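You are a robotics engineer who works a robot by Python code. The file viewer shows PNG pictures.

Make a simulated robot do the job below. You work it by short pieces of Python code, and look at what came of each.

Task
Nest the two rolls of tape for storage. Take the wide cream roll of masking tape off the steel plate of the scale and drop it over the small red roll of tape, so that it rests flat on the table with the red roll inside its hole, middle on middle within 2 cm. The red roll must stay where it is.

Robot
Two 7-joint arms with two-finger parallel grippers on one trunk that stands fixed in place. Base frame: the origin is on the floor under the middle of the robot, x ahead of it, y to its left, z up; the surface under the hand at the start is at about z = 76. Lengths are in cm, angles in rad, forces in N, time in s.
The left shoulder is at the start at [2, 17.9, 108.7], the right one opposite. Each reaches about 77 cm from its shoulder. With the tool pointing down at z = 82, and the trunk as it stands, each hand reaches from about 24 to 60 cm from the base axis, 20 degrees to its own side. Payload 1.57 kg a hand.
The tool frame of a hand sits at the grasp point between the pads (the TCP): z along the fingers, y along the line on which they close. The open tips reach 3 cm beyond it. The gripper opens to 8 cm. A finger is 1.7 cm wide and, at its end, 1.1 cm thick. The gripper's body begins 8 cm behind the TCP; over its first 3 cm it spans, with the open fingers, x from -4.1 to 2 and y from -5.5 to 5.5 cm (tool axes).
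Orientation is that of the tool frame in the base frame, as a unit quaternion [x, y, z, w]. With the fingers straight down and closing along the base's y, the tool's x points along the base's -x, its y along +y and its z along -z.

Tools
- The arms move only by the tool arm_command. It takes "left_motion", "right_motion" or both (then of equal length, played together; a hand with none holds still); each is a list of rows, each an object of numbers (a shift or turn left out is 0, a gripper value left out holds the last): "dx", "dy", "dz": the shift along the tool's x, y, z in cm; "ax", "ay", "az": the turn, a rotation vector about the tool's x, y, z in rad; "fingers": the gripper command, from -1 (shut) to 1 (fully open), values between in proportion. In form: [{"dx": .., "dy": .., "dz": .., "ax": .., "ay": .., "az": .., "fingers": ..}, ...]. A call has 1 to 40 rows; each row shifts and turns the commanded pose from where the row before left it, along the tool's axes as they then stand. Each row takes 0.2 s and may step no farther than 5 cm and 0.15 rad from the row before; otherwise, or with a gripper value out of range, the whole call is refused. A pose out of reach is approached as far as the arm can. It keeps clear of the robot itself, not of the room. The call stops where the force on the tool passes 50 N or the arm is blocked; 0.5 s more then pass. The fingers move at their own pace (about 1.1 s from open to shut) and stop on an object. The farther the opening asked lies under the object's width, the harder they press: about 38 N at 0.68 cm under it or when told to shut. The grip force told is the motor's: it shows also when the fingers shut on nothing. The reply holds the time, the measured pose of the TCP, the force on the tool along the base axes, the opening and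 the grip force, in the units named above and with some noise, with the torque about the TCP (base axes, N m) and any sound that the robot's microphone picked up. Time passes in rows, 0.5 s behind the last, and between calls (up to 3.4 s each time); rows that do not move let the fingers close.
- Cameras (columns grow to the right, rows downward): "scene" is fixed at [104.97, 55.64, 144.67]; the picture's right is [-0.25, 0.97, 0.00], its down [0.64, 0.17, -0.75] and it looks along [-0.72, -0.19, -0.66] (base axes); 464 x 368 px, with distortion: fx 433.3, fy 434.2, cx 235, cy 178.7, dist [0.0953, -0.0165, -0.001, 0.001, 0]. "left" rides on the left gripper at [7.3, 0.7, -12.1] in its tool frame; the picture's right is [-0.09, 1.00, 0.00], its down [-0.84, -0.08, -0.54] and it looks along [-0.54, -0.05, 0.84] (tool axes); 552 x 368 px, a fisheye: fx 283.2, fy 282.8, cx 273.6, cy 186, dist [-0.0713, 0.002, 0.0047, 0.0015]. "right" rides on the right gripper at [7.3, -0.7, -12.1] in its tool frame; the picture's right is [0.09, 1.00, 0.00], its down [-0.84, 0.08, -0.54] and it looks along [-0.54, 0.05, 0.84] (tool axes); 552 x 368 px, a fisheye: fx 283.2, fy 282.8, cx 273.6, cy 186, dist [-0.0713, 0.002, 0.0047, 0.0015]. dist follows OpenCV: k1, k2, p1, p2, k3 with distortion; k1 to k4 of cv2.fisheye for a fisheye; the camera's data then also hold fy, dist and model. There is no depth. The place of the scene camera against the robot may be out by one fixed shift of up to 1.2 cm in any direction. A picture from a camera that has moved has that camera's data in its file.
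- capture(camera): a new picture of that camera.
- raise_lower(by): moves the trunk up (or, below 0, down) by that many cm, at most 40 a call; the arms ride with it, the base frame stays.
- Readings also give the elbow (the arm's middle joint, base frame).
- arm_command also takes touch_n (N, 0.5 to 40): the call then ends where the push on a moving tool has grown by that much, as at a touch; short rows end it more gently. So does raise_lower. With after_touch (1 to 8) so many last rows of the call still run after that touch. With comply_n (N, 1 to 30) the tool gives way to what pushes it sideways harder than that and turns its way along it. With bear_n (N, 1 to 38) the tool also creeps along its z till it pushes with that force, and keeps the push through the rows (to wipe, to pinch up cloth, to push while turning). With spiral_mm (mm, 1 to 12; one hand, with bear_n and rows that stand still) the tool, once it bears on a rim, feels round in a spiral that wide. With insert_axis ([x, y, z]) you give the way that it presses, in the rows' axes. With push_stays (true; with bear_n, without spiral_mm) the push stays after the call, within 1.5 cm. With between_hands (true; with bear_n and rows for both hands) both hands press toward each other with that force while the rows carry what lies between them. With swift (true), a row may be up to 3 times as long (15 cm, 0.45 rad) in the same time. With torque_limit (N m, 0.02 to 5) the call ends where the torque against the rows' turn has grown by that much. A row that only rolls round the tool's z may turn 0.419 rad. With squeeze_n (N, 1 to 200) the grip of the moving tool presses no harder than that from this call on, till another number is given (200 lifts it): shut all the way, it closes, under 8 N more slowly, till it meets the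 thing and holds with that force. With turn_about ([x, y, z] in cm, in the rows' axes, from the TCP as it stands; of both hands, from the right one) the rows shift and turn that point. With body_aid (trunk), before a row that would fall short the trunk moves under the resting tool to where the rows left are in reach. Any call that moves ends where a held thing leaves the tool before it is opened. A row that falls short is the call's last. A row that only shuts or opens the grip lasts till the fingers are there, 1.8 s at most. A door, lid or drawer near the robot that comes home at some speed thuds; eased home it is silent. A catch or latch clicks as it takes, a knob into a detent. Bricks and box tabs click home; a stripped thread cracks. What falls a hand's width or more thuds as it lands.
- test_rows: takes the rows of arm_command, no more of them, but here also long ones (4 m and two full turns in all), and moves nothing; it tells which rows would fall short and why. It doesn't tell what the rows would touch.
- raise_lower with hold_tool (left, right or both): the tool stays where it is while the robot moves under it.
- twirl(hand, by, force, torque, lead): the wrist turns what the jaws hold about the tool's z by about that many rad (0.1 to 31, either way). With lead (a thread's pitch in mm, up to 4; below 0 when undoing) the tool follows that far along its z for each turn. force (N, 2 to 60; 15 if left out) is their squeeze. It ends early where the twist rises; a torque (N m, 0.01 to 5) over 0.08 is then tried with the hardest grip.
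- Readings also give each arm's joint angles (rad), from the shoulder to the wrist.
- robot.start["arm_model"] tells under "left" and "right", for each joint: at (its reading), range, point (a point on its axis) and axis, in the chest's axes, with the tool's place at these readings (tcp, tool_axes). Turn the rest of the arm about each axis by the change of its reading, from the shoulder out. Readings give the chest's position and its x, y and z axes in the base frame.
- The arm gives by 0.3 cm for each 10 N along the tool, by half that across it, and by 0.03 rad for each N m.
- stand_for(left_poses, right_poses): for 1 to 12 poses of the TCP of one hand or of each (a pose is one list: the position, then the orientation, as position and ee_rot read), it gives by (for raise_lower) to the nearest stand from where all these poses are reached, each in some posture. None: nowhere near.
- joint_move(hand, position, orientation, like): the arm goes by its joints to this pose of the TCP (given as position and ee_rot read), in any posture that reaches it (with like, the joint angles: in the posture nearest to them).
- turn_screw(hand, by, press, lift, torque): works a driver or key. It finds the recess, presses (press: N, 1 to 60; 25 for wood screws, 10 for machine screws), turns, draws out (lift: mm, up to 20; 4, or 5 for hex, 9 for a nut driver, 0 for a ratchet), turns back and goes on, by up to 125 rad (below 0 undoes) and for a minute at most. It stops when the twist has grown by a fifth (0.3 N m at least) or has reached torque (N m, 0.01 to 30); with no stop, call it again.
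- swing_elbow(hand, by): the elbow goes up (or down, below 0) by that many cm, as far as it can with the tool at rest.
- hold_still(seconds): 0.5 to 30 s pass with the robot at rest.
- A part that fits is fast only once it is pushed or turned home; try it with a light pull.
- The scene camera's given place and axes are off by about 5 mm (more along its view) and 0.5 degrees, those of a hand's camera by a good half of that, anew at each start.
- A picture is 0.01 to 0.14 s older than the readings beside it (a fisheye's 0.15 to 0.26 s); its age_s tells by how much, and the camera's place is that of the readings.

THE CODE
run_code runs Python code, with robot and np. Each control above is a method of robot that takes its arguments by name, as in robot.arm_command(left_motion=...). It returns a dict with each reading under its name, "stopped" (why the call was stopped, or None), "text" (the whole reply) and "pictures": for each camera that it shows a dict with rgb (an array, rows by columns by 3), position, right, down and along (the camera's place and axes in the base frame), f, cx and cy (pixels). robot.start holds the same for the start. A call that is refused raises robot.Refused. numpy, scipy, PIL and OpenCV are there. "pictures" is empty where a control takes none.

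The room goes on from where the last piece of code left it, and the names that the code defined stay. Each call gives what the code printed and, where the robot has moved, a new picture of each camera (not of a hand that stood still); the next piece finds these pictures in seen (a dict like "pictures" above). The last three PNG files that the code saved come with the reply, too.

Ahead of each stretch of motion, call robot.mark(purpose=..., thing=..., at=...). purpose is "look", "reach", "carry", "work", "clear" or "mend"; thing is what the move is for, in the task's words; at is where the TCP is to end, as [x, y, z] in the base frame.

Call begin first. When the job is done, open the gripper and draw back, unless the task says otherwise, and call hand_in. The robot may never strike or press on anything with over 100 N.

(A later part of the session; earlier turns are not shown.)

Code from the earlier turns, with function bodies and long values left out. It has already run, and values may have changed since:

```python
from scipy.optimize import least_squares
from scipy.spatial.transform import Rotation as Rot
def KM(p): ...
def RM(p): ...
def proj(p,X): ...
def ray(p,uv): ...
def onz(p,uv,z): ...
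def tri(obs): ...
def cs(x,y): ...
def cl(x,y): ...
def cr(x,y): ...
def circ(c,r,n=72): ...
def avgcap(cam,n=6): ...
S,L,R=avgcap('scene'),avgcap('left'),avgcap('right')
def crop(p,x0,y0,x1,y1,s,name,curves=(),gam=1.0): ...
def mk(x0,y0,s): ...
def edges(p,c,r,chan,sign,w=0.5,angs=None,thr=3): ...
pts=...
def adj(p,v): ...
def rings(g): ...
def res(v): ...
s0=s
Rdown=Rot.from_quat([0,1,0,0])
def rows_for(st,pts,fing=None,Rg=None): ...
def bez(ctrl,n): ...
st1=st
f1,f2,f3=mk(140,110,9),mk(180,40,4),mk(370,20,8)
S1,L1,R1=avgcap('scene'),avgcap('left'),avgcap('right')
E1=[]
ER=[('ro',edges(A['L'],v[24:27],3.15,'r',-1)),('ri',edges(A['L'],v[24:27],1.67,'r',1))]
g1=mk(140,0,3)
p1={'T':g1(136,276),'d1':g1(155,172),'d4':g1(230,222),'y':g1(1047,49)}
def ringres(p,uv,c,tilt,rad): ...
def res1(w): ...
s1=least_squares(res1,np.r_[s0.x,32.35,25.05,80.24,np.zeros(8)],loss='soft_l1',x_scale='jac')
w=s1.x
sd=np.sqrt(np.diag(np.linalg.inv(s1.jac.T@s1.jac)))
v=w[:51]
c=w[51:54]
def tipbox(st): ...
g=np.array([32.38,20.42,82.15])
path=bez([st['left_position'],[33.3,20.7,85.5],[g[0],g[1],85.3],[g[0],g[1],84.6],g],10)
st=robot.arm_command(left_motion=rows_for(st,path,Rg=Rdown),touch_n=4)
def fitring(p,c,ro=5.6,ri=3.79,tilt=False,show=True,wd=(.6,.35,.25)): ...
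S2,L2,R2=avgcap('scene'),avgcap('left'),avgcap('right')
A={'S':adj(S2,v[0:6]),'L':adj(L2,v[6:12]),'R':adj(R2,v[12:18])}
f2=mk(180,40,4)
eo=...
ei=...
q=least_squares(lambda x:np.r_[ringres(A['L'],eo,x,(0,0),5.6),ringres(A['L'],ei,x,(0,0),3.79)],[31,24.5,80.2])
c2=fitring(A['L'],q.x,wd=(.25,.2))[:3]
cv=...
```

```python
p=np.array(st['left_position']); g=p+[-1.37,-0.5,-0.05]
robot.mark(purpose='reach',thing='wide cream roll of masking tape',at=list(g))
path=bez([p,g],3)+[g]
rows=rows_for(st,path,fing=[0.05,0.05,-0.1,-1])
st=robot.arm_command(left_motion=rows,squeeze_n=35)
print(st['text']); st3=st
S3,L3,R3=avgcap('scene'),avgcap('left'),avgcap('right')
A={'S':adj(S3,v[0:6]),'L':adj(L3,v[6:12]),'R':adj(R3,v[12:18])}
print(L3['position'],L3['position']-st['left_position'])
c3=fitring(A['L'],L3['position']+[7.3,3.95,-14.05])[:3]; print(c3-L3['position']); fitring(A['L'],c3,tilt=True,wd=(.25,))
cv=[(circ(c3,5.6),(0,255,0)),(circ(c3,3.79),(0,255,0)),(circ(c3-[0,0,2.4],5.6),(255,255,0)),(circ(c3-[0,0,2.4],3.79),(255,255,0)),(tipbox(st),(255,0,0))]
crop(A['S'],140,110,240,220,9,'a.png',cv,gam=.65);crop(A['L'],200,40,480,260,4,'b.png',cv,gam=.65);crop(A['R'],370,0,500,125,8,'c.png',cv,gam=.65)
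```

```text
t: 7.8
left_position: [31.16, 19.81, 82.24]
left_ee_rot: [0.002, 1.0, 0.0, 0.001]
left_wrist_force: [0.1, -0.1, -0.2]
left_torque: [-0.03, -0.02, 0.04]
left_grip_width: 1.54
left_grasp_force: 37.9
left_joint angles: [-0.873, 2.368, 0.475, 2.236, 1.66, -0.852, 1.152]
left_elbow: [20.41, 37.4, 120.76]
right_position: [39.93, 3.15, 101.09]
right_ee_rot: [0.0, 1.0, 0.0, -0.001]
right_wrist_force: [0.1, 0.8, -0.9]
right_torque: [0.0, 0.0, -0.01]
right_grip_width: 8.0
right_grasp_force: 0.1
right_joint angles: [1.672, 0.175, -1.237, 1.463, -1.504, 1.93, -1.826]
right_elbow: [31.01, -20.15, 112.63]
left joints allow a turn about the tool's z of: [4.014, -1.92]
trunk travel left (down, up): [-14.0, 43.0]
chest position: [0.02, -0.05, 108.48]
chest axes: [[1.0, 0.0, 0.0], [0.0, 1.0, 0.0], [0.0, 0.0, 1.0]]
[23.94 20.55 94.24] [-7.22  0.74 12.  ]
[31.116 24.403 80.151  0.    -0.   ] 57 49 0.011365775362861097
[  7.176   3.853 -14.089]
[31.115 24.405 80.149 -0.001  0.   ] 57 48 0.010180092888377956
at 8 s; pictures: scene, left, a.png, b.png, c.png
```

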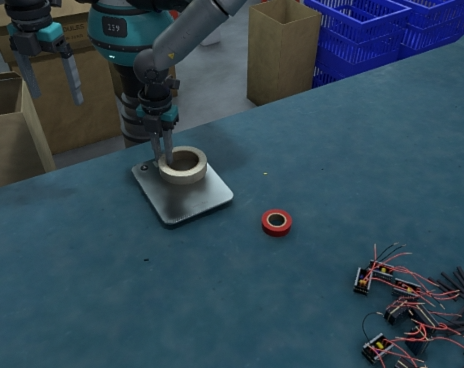

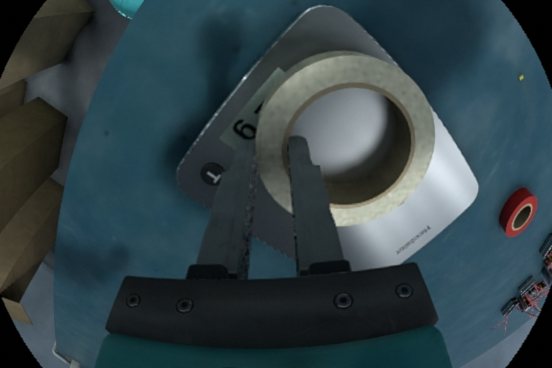

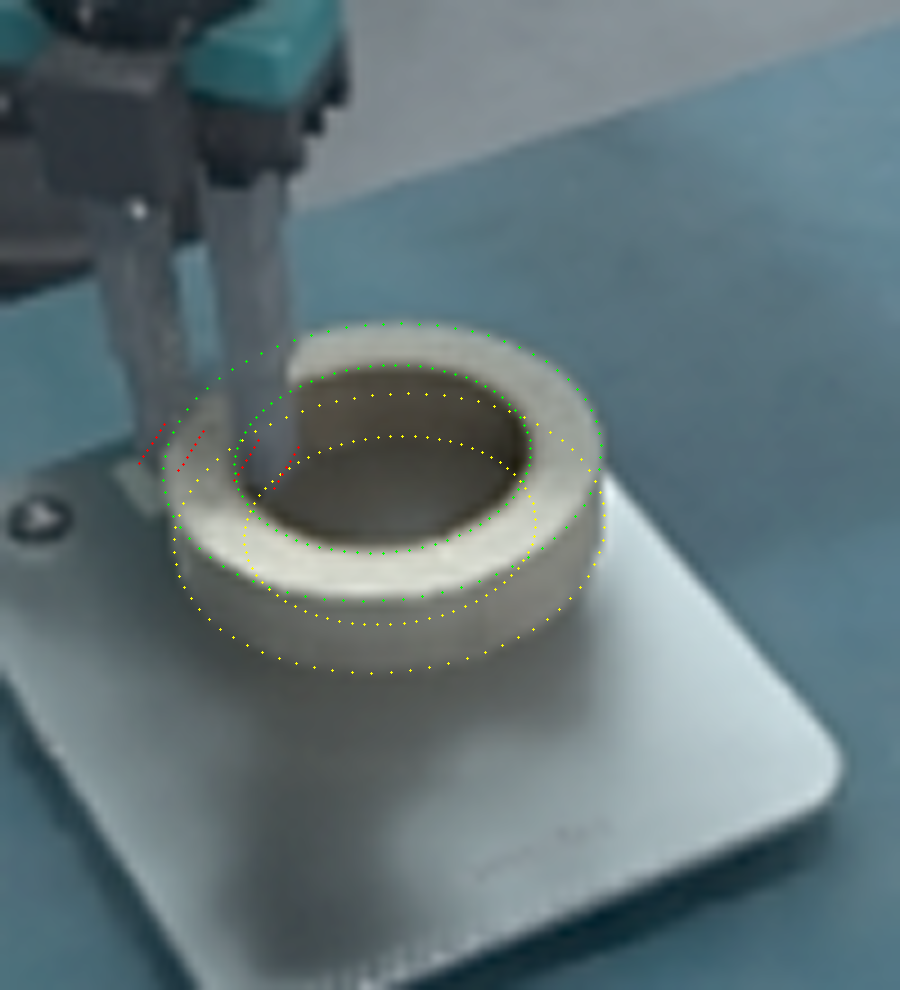

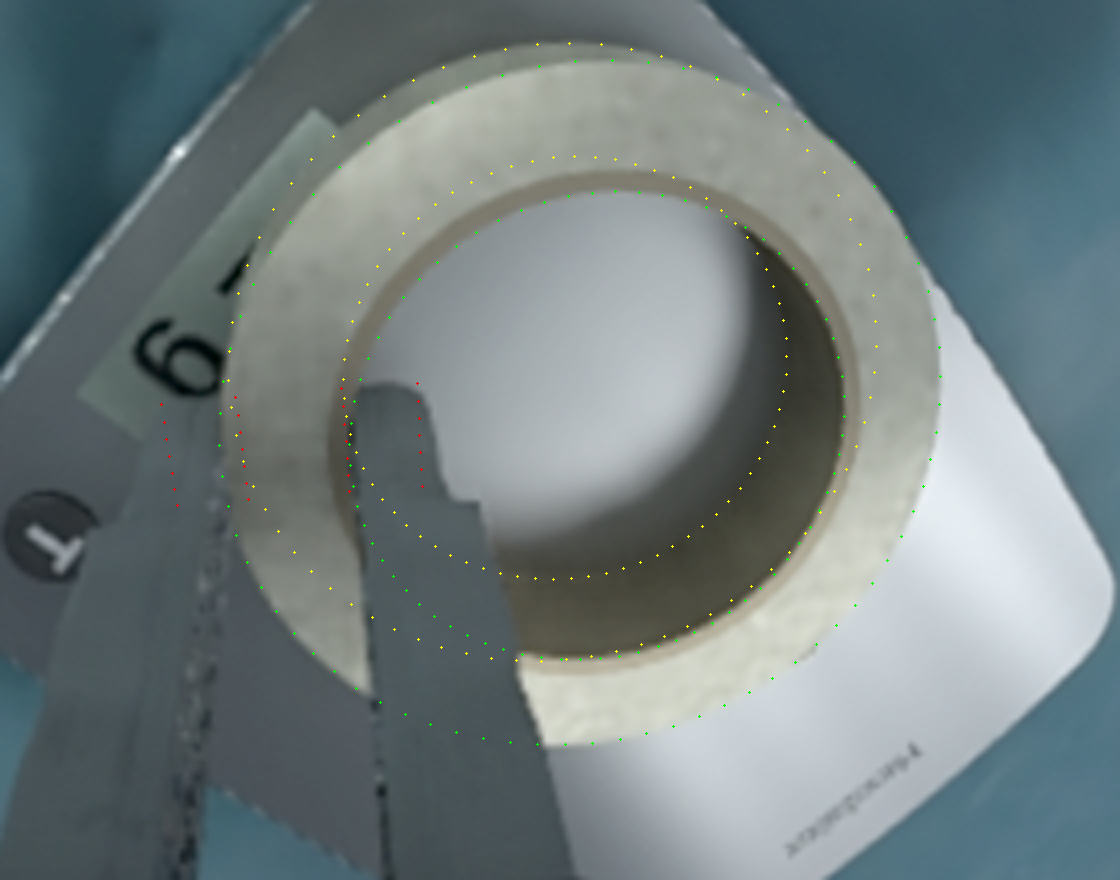

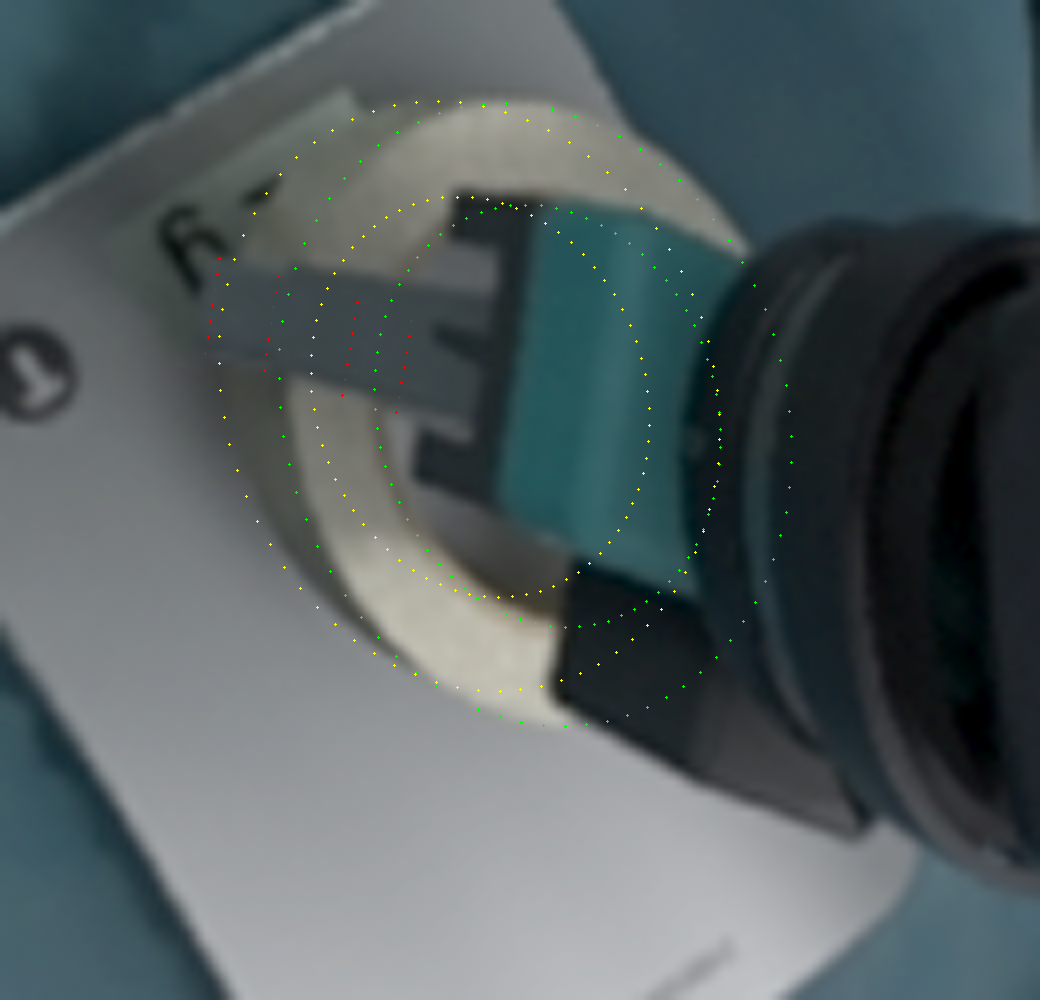

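```python
robot.mark(purpose='carry',thing='wide cream roll of masking tape',at=[41.7,44.15,81.0])
p=np.array(st['left_position'])
path=bez([p,p+[0,0,2],p+[0.3,0.7,3.5]],6)
st=robot.arm_command(left_motion=rows_for(st,path))
print(st['text']); st4=st
S4,L4=avgcap('scene'),avgcap('left')
A={'S':adj(S4,v[0:6]),'L':adj(L4,v[6:12])}
x=fitring(A['L'],L4['position']+[7.18,3.85,-14.1],tilt=True); print(x[:3]-L4['position']); c4=x[:3]
cv=[(circ(c4,5.6),(0,255,0)),(circ(c4,3.79),(0,255,0))]
crop(A['S'],140,100,240,210,9,'a.png',cv,gam=.65);crop(A['L'],200,40,480,260,4,'b.png',cv,gam=.65)
```

```text
t: 9.3
left_position: [31.32, 20.66, 85.54]
left_ee_rot: [0.002, 1.0, 0.0, 0.001]
left_wrist_force: [0.2, -0.3, -0.5]
left_torque: [-0.03, 0.02, -0.01]
left_grip_width: 1.54
left_grasp_force: 37.3
left_joint angles: [-0.756, 2.313, 0.482, 2.244, 1.768, -0.941, 1.052]
left_elbow: [17.97, 38.58, 121.78]
right_position: [39.94, 3.15, 101.09]
right_ee_rot: [0.0, 1.0, 0.0, -0.001]
right_wrist_force: [-0.6, -0.2, -0.5]
right_torque: [0.02, 0.0, 0.0]
right_grip_width: 8.0
right_grasp_force: 0.0
right_joint angles: [1.672, 0.175, -1.237, 1.463, -1.504, 1.93, -1.826]
right_elbow: [31.01, -20.56, 112.53]
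left joints allow a turn about the tool's z of: [4.014, -1.92]
trunk travel left (down, up): [-14.0, 43.0]
chest position: [0.02, -0.04, 108.48]
chest axes: [[1.0, 0.0, 0.0], [0.0, 1.0, -0.0001], [0.0, 0.0001, 1.0]]
[31.073 25.2   83.437  0.004  0.008] 56 53 0.010114922812029192
[  7.113   3.76  -14.103]
at 9 s; pictures: scene, left, a.png, b.png
```

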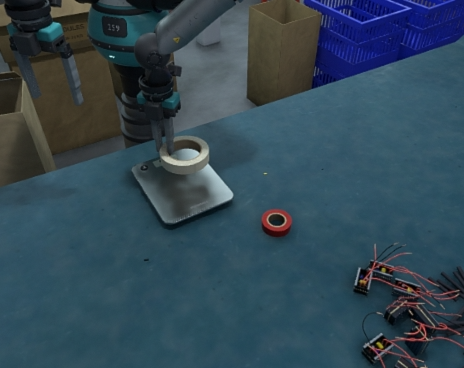

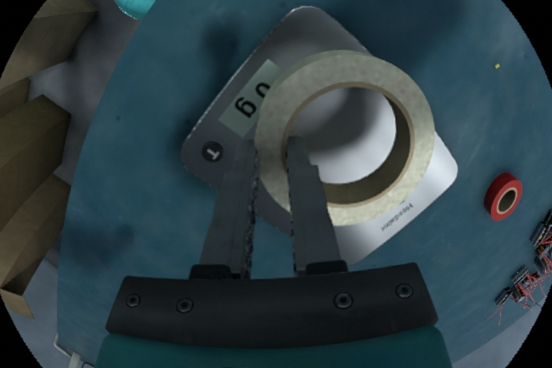

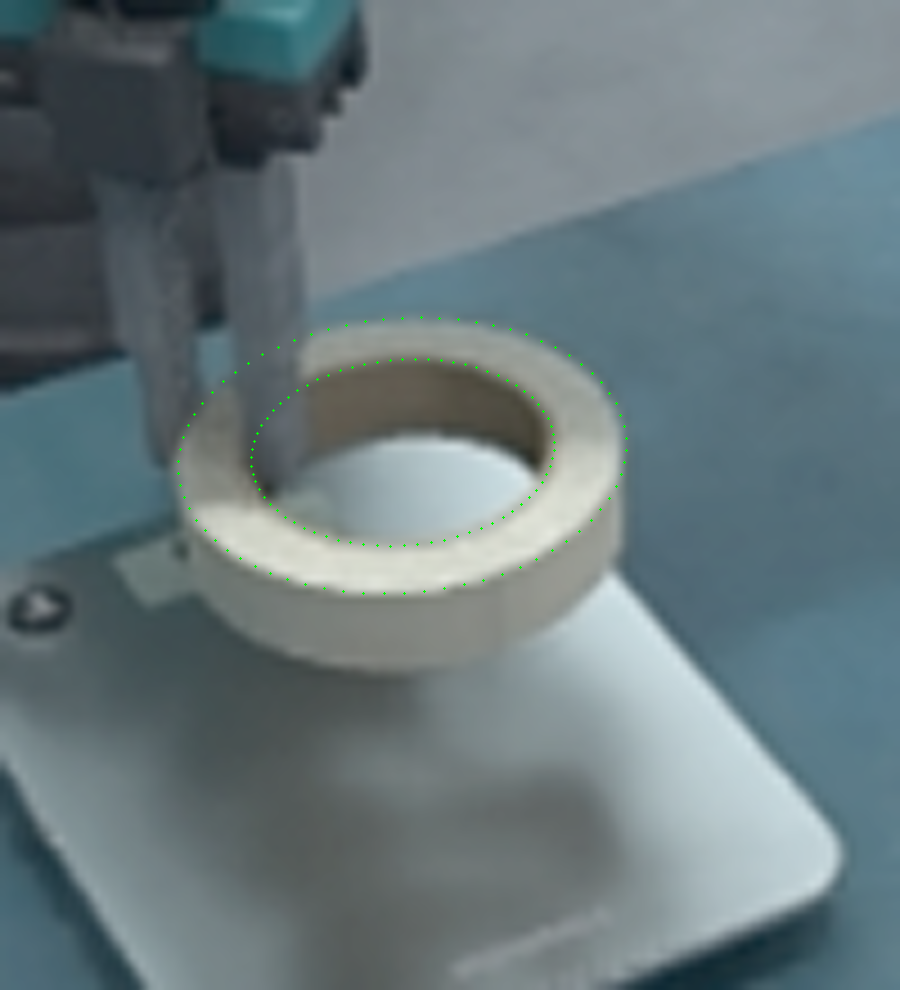

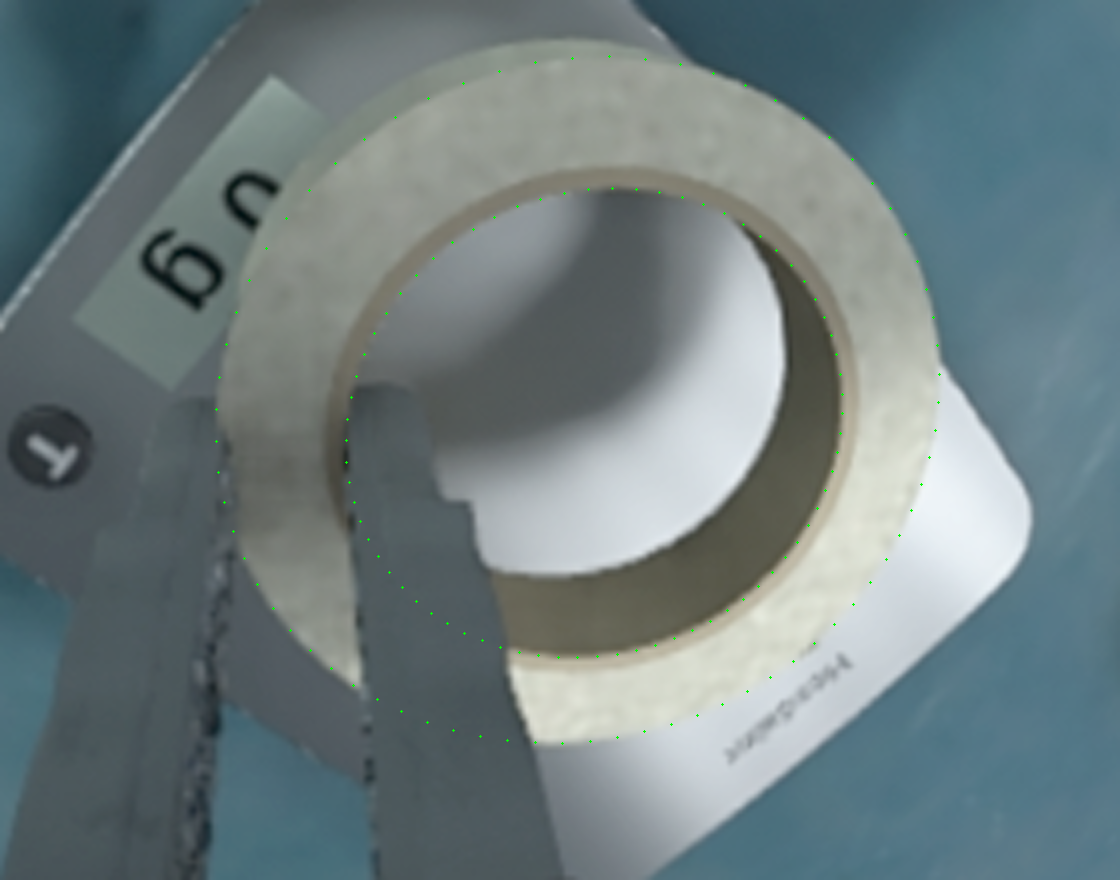

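```python
p=np.array(st['left_position']); h=np.array([41.77,44.23,83.5])
path=bez([p,p+[3,7,1.2],[h[0]-1,h[1]-2.3,86.3],h],14)
st=robot.arm_command(left_motion=rows_for(st,path,Rg=Rdown))
print(st['text']); st5=st
S5,L5,R5=avgcap('scene'),avgcap('left'),avgcap('right')
A={'S':adj(S5,v[0:6]),'L':adj(L5,v[6:12]),'R':adj(R5,v[12:18])}
x=fitring(A['L'],L5['position']+[7.12,3.8,-14.1],tilt=True); print(x[:3]-L5['position']); c5=x[:3]
cv=[(circ(c5,5.6),(0,255,0)),(circ(c5,3.79),(0,255,0)),(circ(v[24:27],3.15),(255,255,0)),(circ(v[24:27],1.67),(255,255,0))]
crop(A['S'],230,160,330,260,9,'a.png',cv,gam=.65);crop(A['L'],200,40,480,260,4,'b.png',cv,gam=.65);crop(A['R'],460,90,552,190,9,'c.png',cv,gam=.65)
```

```text
t: 12.5
left_position: [41.59, 44.17, 83.56]
left_ee_rot: [-0.002, 1.0, 0.001, -0.001]
left_wrist_force: [-0.2, 0.0, -1.1]
left_torque: [-0.07, 0.03, -0.01]
left_grip_width: 1.54
left_grasp_force: 37.9
left_joint angles: [-0.998, 2.117, 0.48, 1.314, 2.039, -1.114, 0.023]
left_elbow: [17.16, 42.03, 115.22]
right_position: [39.94, 3.15, 101.09]
right_ee_rot: [0.0, 1.0, 0.0, -0.001]
right_wrist_force: [-0.5, 0.6, 0.1]
right_torque: [-0.01, -0.04, -0.02]
right_grip_width: 8.0
right_grasp_force: 0.1
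right_joint angles: [1.672, 0.175, -1.237, 1.463, -1.504, 1.93, -1.826]
right_elbow: [31.41, -20.33, 112.69]
left joints allow a turn about the tool's z of: [2.967, -3.316]
trunk travel left (down, up): [-14.0, 43.0]
chest position: [0.02, -0.04, 108.48]
chest axes: [[1.0, 0.0, 0.0], [0.0, 1.0, -0.0001], [0.0, 0.0001, 1.0]]
[41.498 48.861 81.537  0.006 -0.004] 79 72 0.009433487378305294
[  7.038   3.841 -14.123]
at 13 s; pictures: scene, left, a.png, b.png, c.png
```

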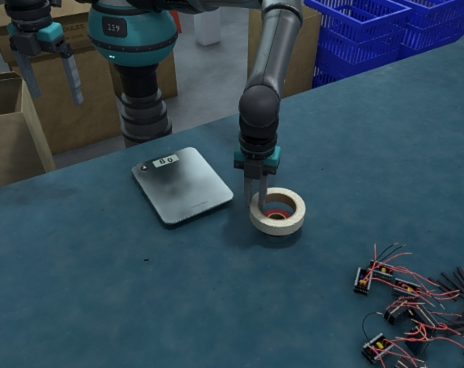

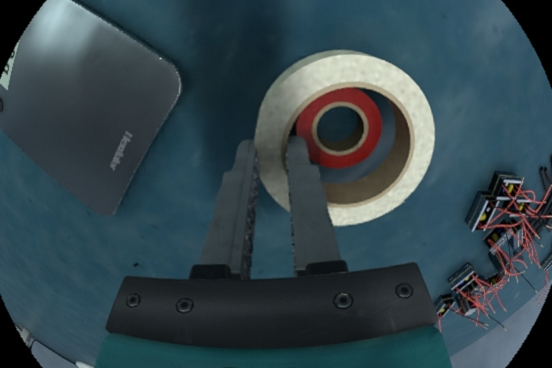

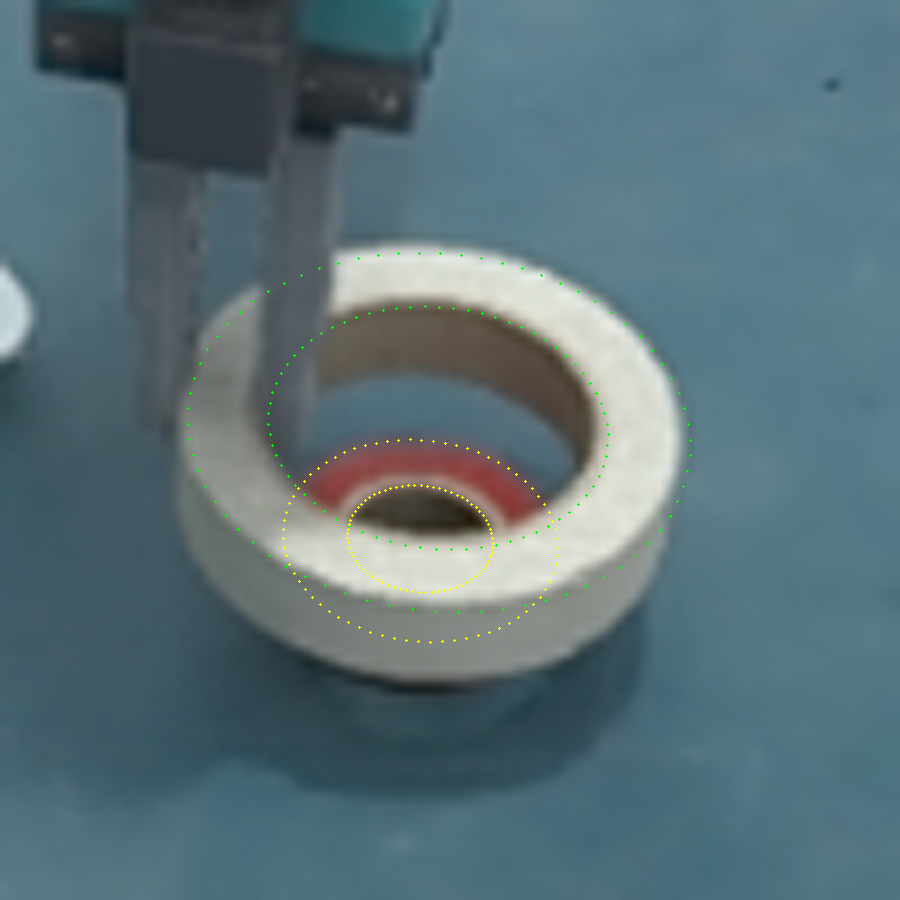

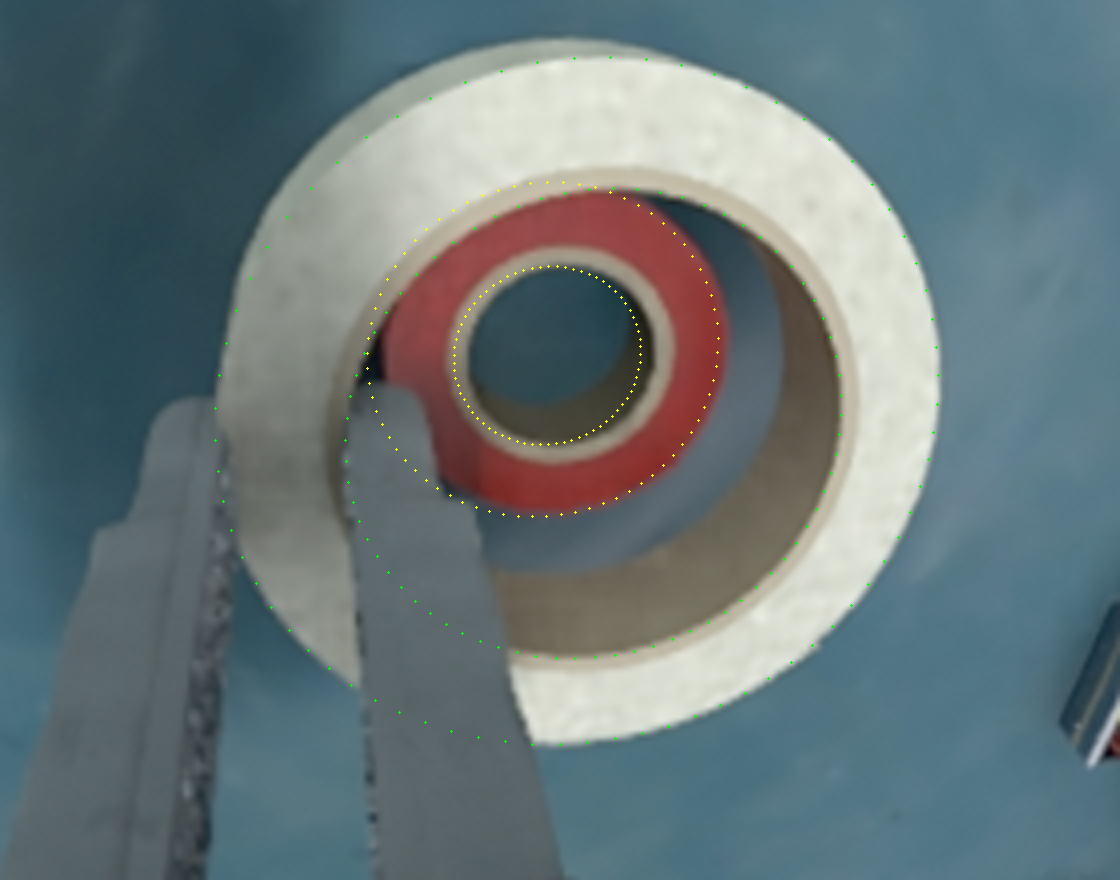

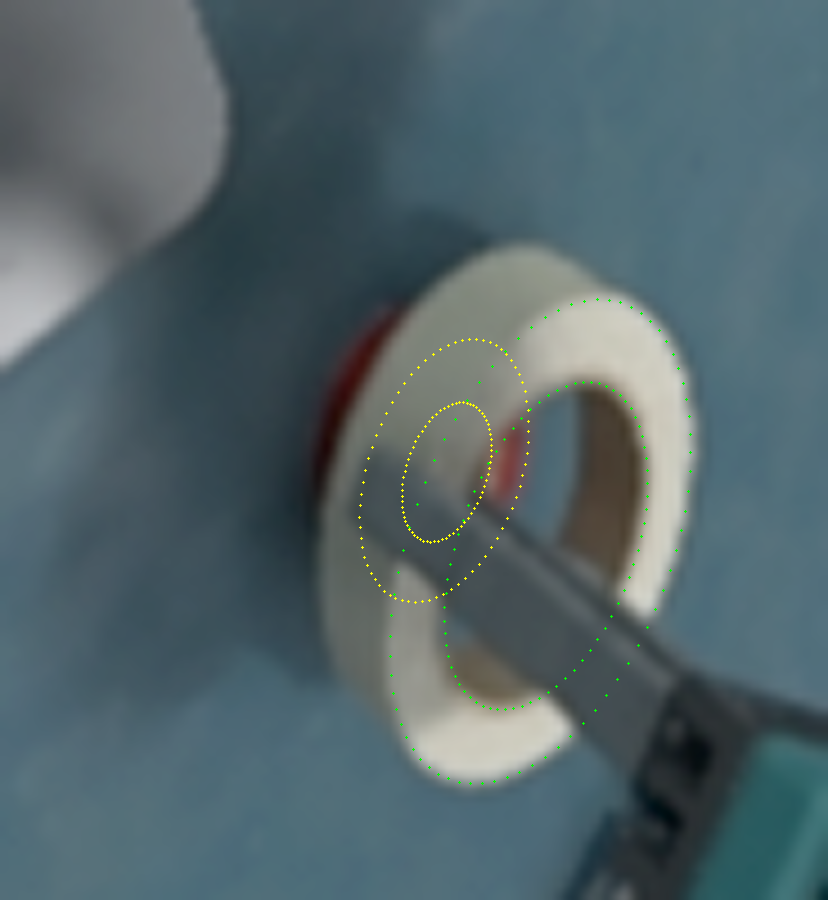

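```python
def fit2d(p,c,r,ch,sg,w=.4):
    c=np.array(c,float)
    for it in range(2):
        e=edges(p,c,r,ch,sg,w=w,angs=np.linspace(0,6.28,96)); X=onz(p,e,c[2])
        q=least_squares(lambda u:np.hypot(X[:,0]-u[0],X[:,1]-u[1])-u[2],[c[0],c[1],r],loss='cauchy',f_scale=.04); c[:2]=q.x[:2]
    return np.r_[c,q.x[2],len(e),np.median(abs(q.fun))]
rl=fit2d(A['L'],[41.6,48.95,77.8],1.67,'g',1);print('red L in',rl)
print('red L out',fit2d(A['L'],[41.6,48.95,77.8],3.15,'r',-1))
S0=adj(S,v[0:6])
rs=fit2d(S0,[41.6,48.72,77.8],1.67,'g',1);print('red S in',rs)
print('red S out',fit2d(S0,[41.6,48.72,77.8],3.15,'r',-1))
ccs=fit2d(A['S'],c5+[-.2,-.25,0],5.6,'r',-1);print('cream S',ccs,fit2d(A['S'],c5+[-.2,-.25,0],3.79,'r',1))
Xr=tri([(A['L'],proj(A['L'],rl[:3])[0]),(S0,proj(S0,rs[:3])[0])]);Xc=tri([(A['L'],proj(A['L'],c5)[0]),(A['S'],proj(A['S'],ccs[:3])[0])])
print(Xr,Xc,Xr[0]-Xc[0])
```

```text
red L in [41.628 48.984 77.8    1.706 87.     0.006]
red L out [41.645 49.004 77.8    3.105 51.     0.017]
red S in [41.567 48.705 77.8    1.674 96.     0.012]
red S out [41.537 48.728 77.8    3.117 96.     0.027]
cream S [41.285 48.596 81.537  5.581 90.     0.024] [41.269 48.55  81.537  3.789 87.     0.034]
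(array([41.611, 48.836, 77.904]), [array([-1.7,  0.4]), array([ 0.6, -0.1])]) (array([41.423, 48.712, 81.724]), [array([-1.7,  0.4]), array([ 0.5, -0.1])]) [ 0.188  0.125 -3.82 ]
at 13 s; pictures: none, as the robot has not moved
```

```python
p=np.array(st['left_position']); d=np.array([0.18,0.12,-2.62])
robot.mark(purpose='carry',thing='wide cream roll of masking tape',at=list(p+d))
path=[p+[.1,.07,-.3],p+[.18,.12,-.75],p+[.18,.12,-1.2],p+[.18,.12,-1.65],p+[.18,.12,-2.05],p+[.18,.12,-2.4],p+d]
st=robot.arm_command(left_motion=rows_for(st,path),touch_n=3)
print(st['text']); st6=st
S6,L6,R6=avgcap('scene'),avgcap('left'),avgcap('right')
A={'S':adj(S6,v[0:6]),'L':adj(L6,v[6:12]),'R':adj(R6,v[12:18])}
x=fitring(A['L'],L6['position']+[7.1,3.8,-14.1],tilt=True); print(x[:3]-L6['position']); c6=x[:3]
print('red L in',fit2d(A['L'],[41.6,48.95,77.8],1.7,'g',1)); print('red S in',fit2d(A['S'],[41.6,48.72,77.8],1.67,'g',1))
crop(A['S'],230,160,330,260,9,'a.png',gam=.65);crop(A['L'],200,40,480,260,4,'b.png',gam=.65);crop(A['R'],460,90,552,190,9,'c.png',gam=.65)
```

```text
t: 14.4
left_position: [41.87, 44.21, 80.98]
left_ee_rot: [-0.002, 1.0, 0.002, -0.001]
left_wrist_force: [0.3, -0.7, -0.3]
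left_torque: [-0.03, 0.02, 0.0]
left_grip_width: 1.54
left_grasp_force: 38.3
left_joint angles: [-1.072, 2.154, 0.447, 1.283, 2.093, -1.028, -0.005]
left_elbow: [18.11, 41.47, 114.71]
right_position: [39.94, 3.15, 101.1]
right_ee_rot: [0.0, 1.0, 0.0, -0.001]
right_wrist_force: [-0.7, 0.8, 0.8]
right_torque: [-0.01, 0.02, -0.01]
right_grip_width: 8.0
right_grasp_force: 0.0
right_joint angles: [1.67, 0.175, -1.237, 1.464, -1.506, 1.929, -1.824]
right_elbow: [30.6, -20.4, 112.67]
left joints allow a turn about the tool's z of: [2.967, -3.316]
trunk travel left (down, up): [-14.0, 43.0]
chest position: [-0.04, 0.02, 108.72]
chest axes: [[1.0, 0.0, 0.0], [0.0, 1.0, 0.0], [0.0, 0.0, 1.0]]
[41.535 48.743 78.781  0.007 -0.003] 82 75 0.01093163634074834
[  7.035   3.843 -14.119]
red L in [41.521 48.686 77.8    1.691 79.     0.01 ]
red S in [41.571 48.706 77.8    1.674 96.     0.014]
at 14 s; pictures: scene, left, a.png, b.png, c.png
```

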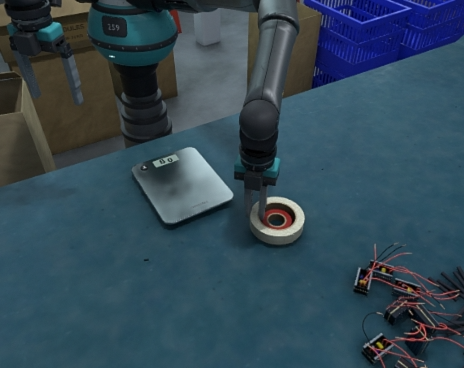

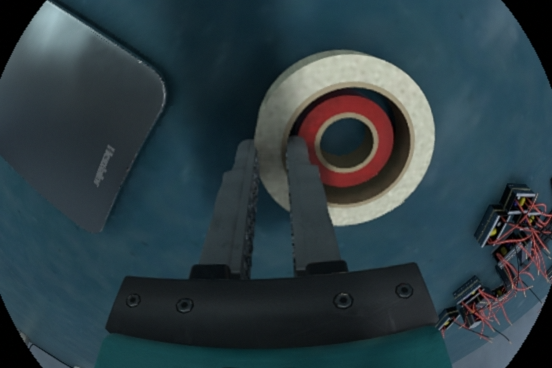

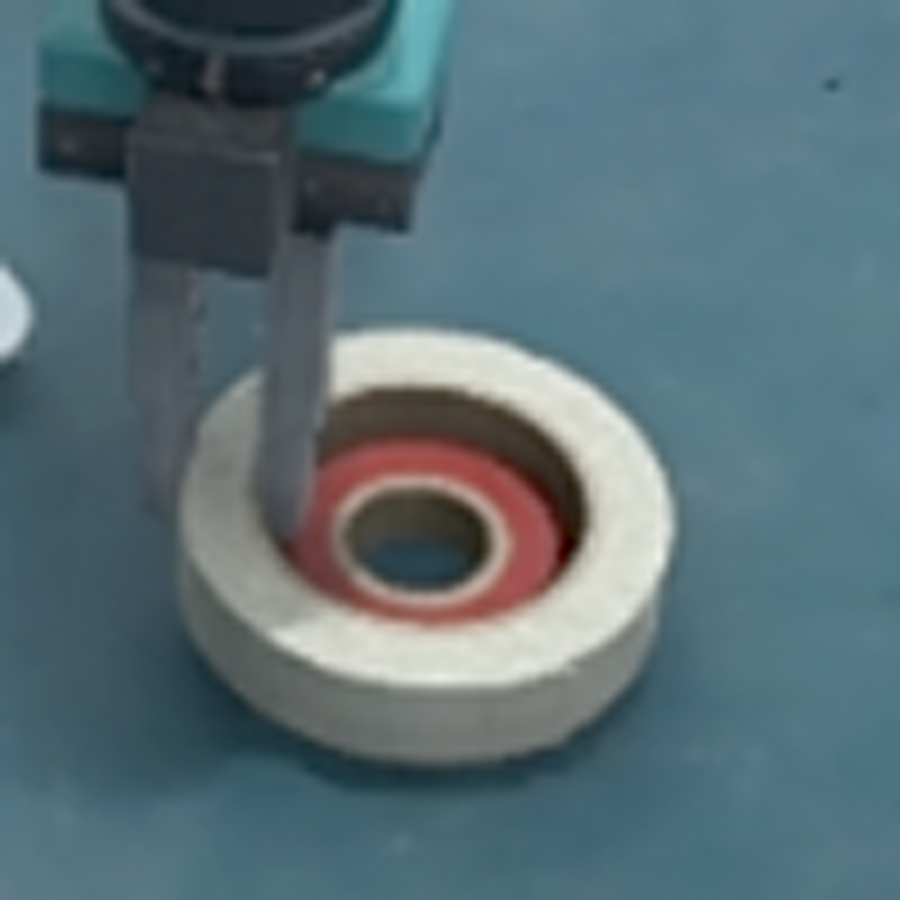

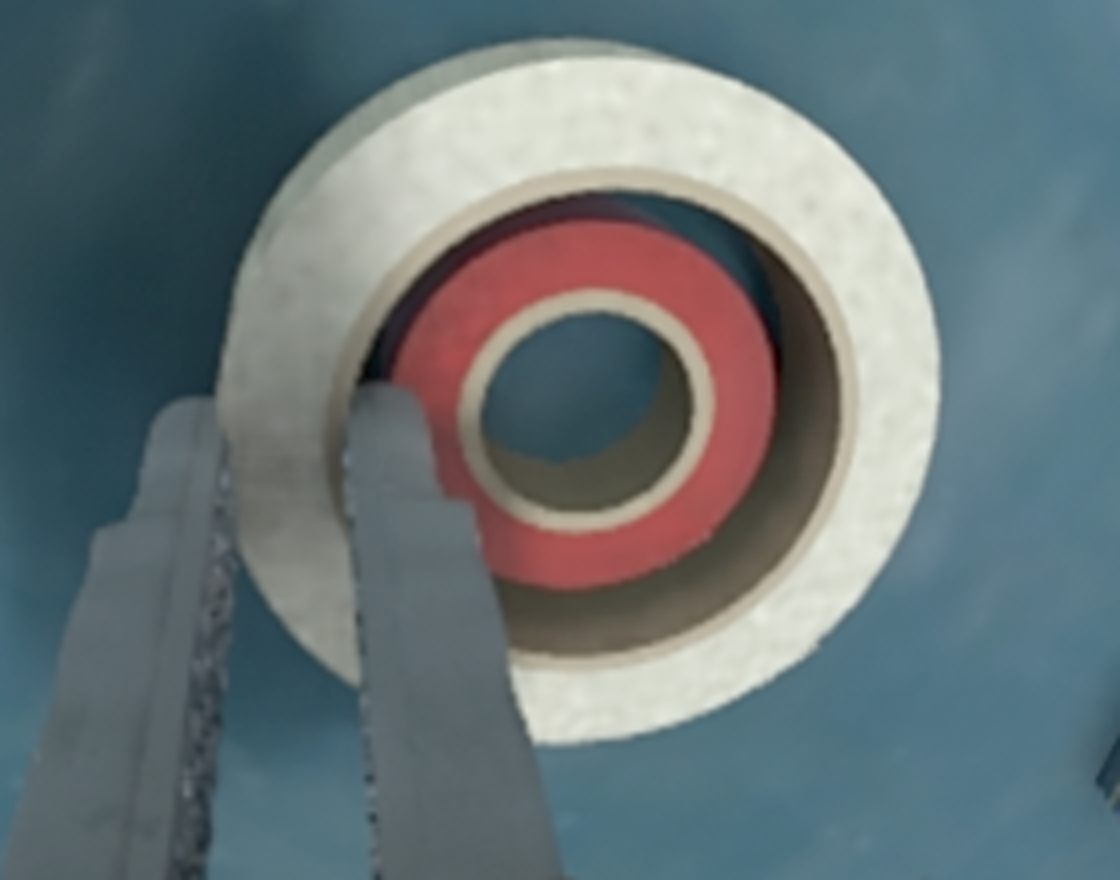

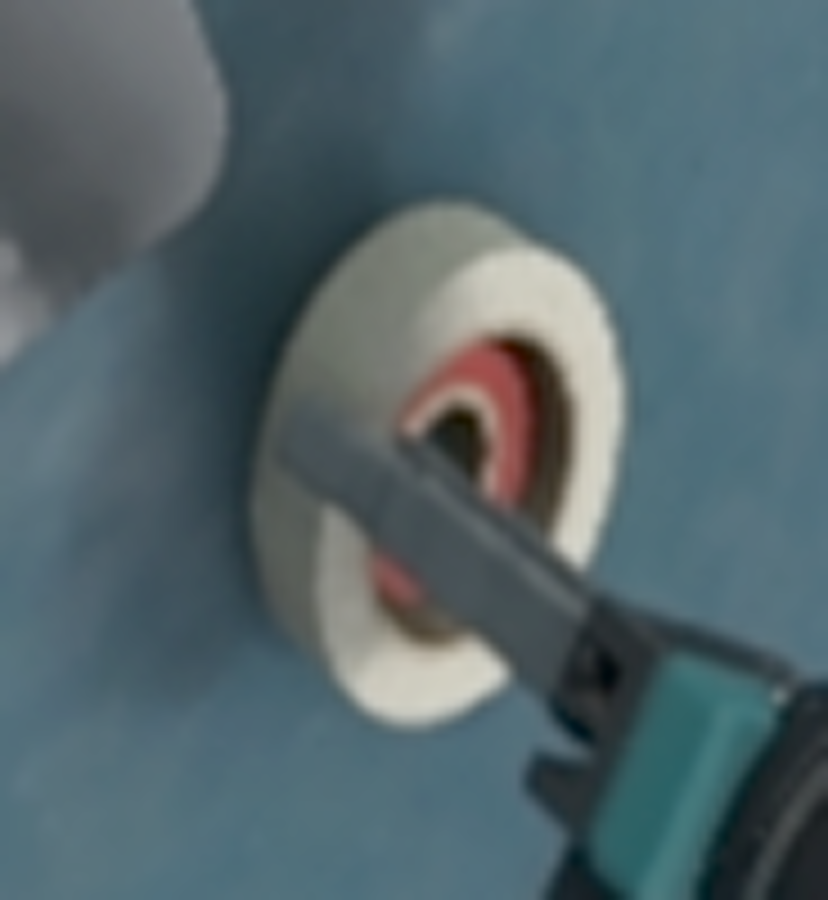

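```python
p=np.array(st['left_position']); e=p+[-2,-2,14]
robot.mark(purpose='clear',thing='wide cream roll of masking tape',at=list(e))
up=bez([p,p+[0,0,5],p+[0,0,9],e],8)
path=[p,p]+up
f=[-0.35,-0.35]+[-0.35 if q[2]-p[2]<4 else 1 for q in up]
st=robot.arm_command(left_motion=rows_for(st,path,fing=f))
print(st['text'])
S7,L7,R7=avgcap('scene'),avgcap('left'),avgcap('right')
A={'S':adj(S7,v[0:6]),'L':adj(L7,v[6:12]),'R':adj(R7,v[12:18])}
x=fitring(A['L'],[41.55,48.75,78.4],tilt=True)
print('red L in',fit2d(A['L'],[41.6,48.8,77.8],1.7,'g',1)); print('red S in',fit2d(A['S'],[41.6,48.72,77.8],1.67,'g',1))
print('cream S',fit2d(A['S'],[41.55,48.72,78.5],5.6,'r',-1))
crop(A['S'],230,170,330,270,9,'a.png',gam=.65);crop(A['L'],260,50,440,230,5,'b.png',gam=.65);crop(A['R'],460,90,552,190,9,'c.png',gam=.65)
```

```text
t: 17.0
left_position: [40.1, 42.39, 94.86]
left_ee_rot: [-0.002, 1.0, 0.002, -0.001]
left_wrist_force: [-0.3, 0.5, 0.1]
left_torque: [0.01, -0.01, 0.01]
left_grip_width: 8.0
left_grasp_force: 0.1
left_joint angles: [-0.62, 2.112, 0.401, 1.442, 2.046, -1.367, 0.094]
left_elbow: [13.52, 42.44, 120.47]
right_position: [39.93, 3.14, 101.09]
right_ee_rot: [0.0, 1.0, 0.0, -0.001]
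right_wrist_force: [0.7, -0.6, 0.2]
right_torque: [0.02, -0.01, -0.01]
right_grip_width: 8.0
right_grasp_force: 0.0
right_joint angles: [1.67, 0.175, -1.237, 1.464, -1.506, 1.929, -1.824]
right_elbow: [30.6, -20.4, 112.67]
left joints allow a turn about the tool's z of: [3.142, -3.142]
trunk travel left (down, up): [-14.0, 43.0]
chest position: [-0.04, 0.02, 108.71]
chest axes: [[1.0, 0.0, 0.0001], [0.0, 1.0, 0.0], [-0.0001, 0.0, 1.0]]
[41.409 48.634 78.603  0.007  0.002] 89 90 0.022330735799420687
red L in [41.504 48.817 77.8    1.708 96.     0.011]
red S in [41.568 48.751 77.8    1.674 96.     0.013]
cream S [41.613 48.617 78.5    5.566 96.     0.024]
at 17 s; pictures: scene, left, a.png, b.png, c.png
```

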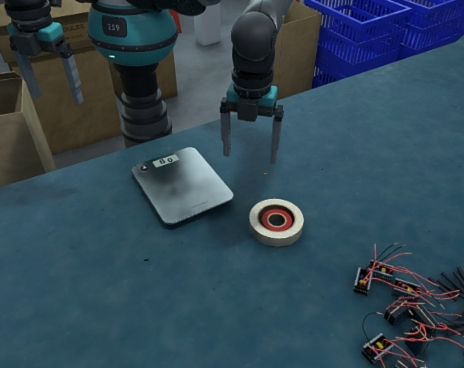

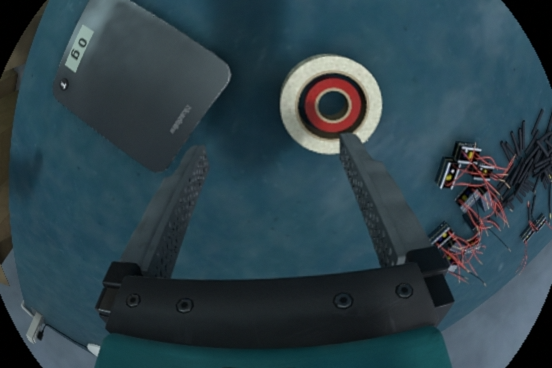

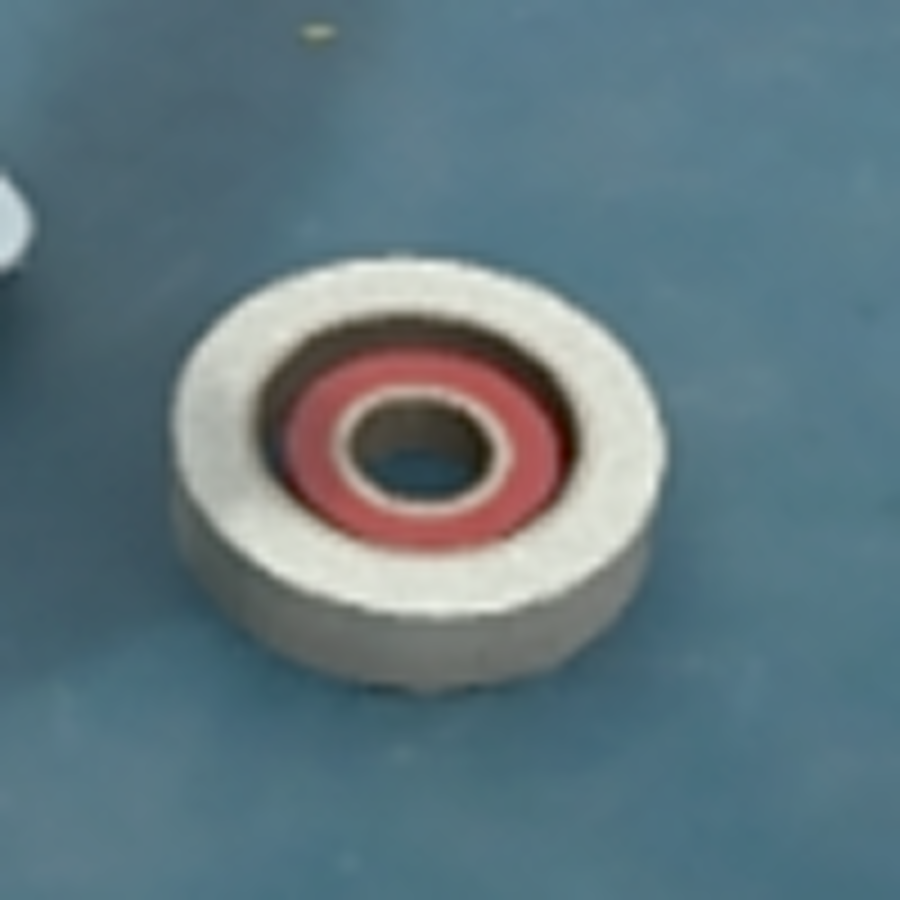

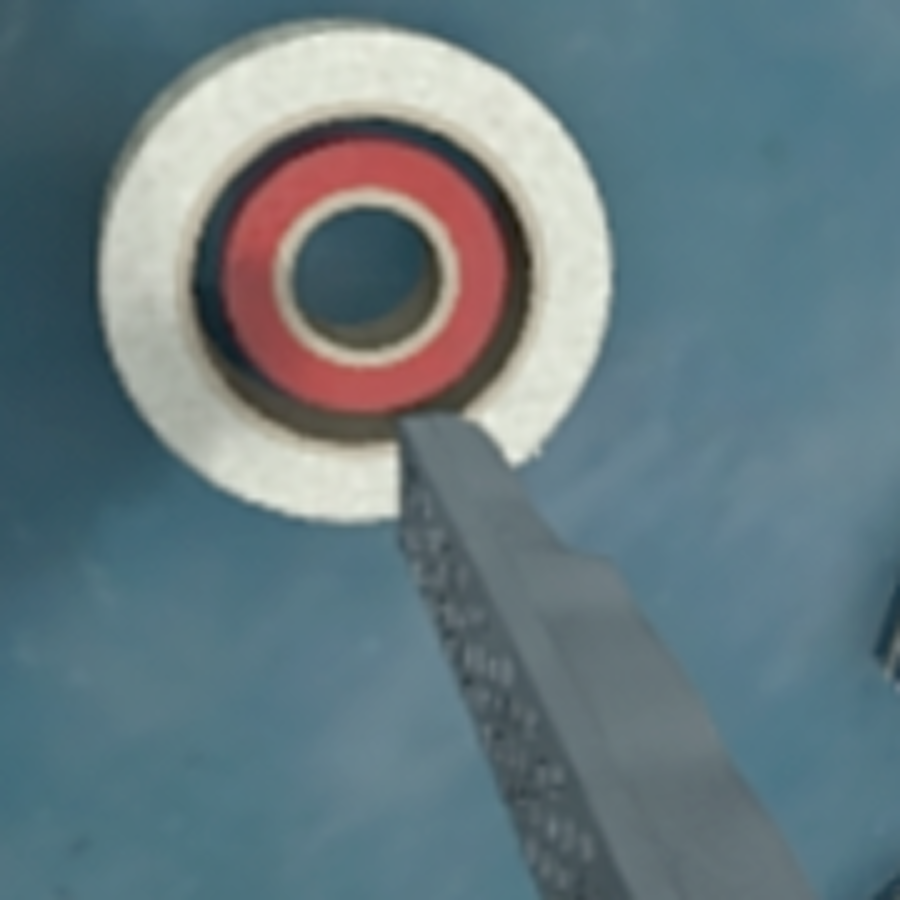

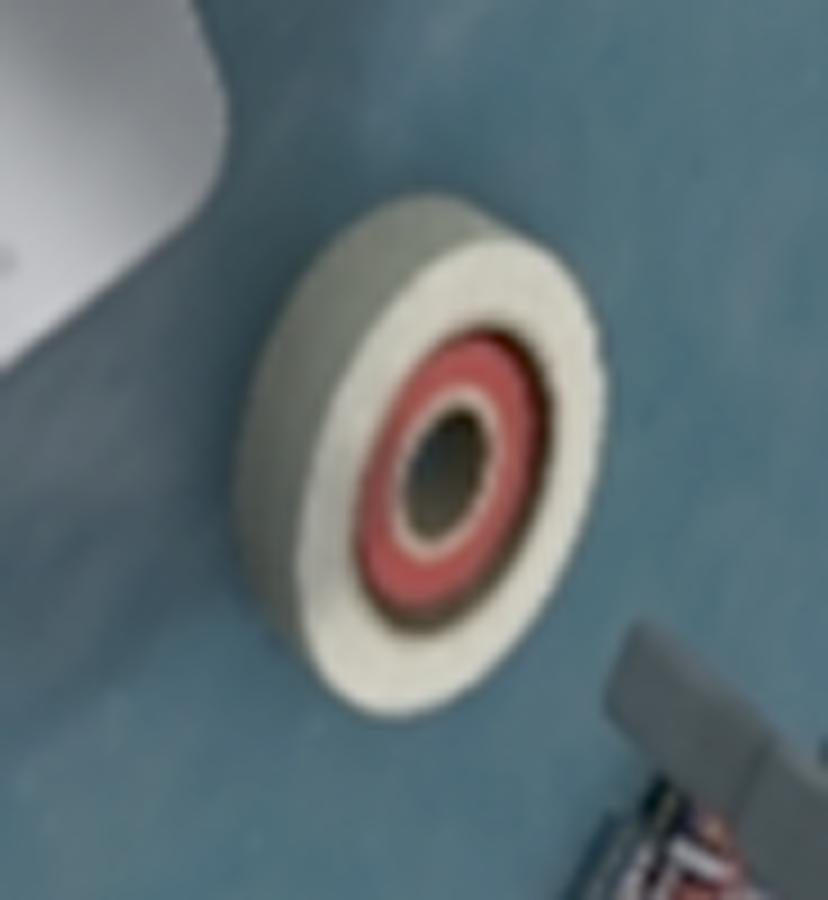

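Request:
hand_in()

```text
Handed in.
```

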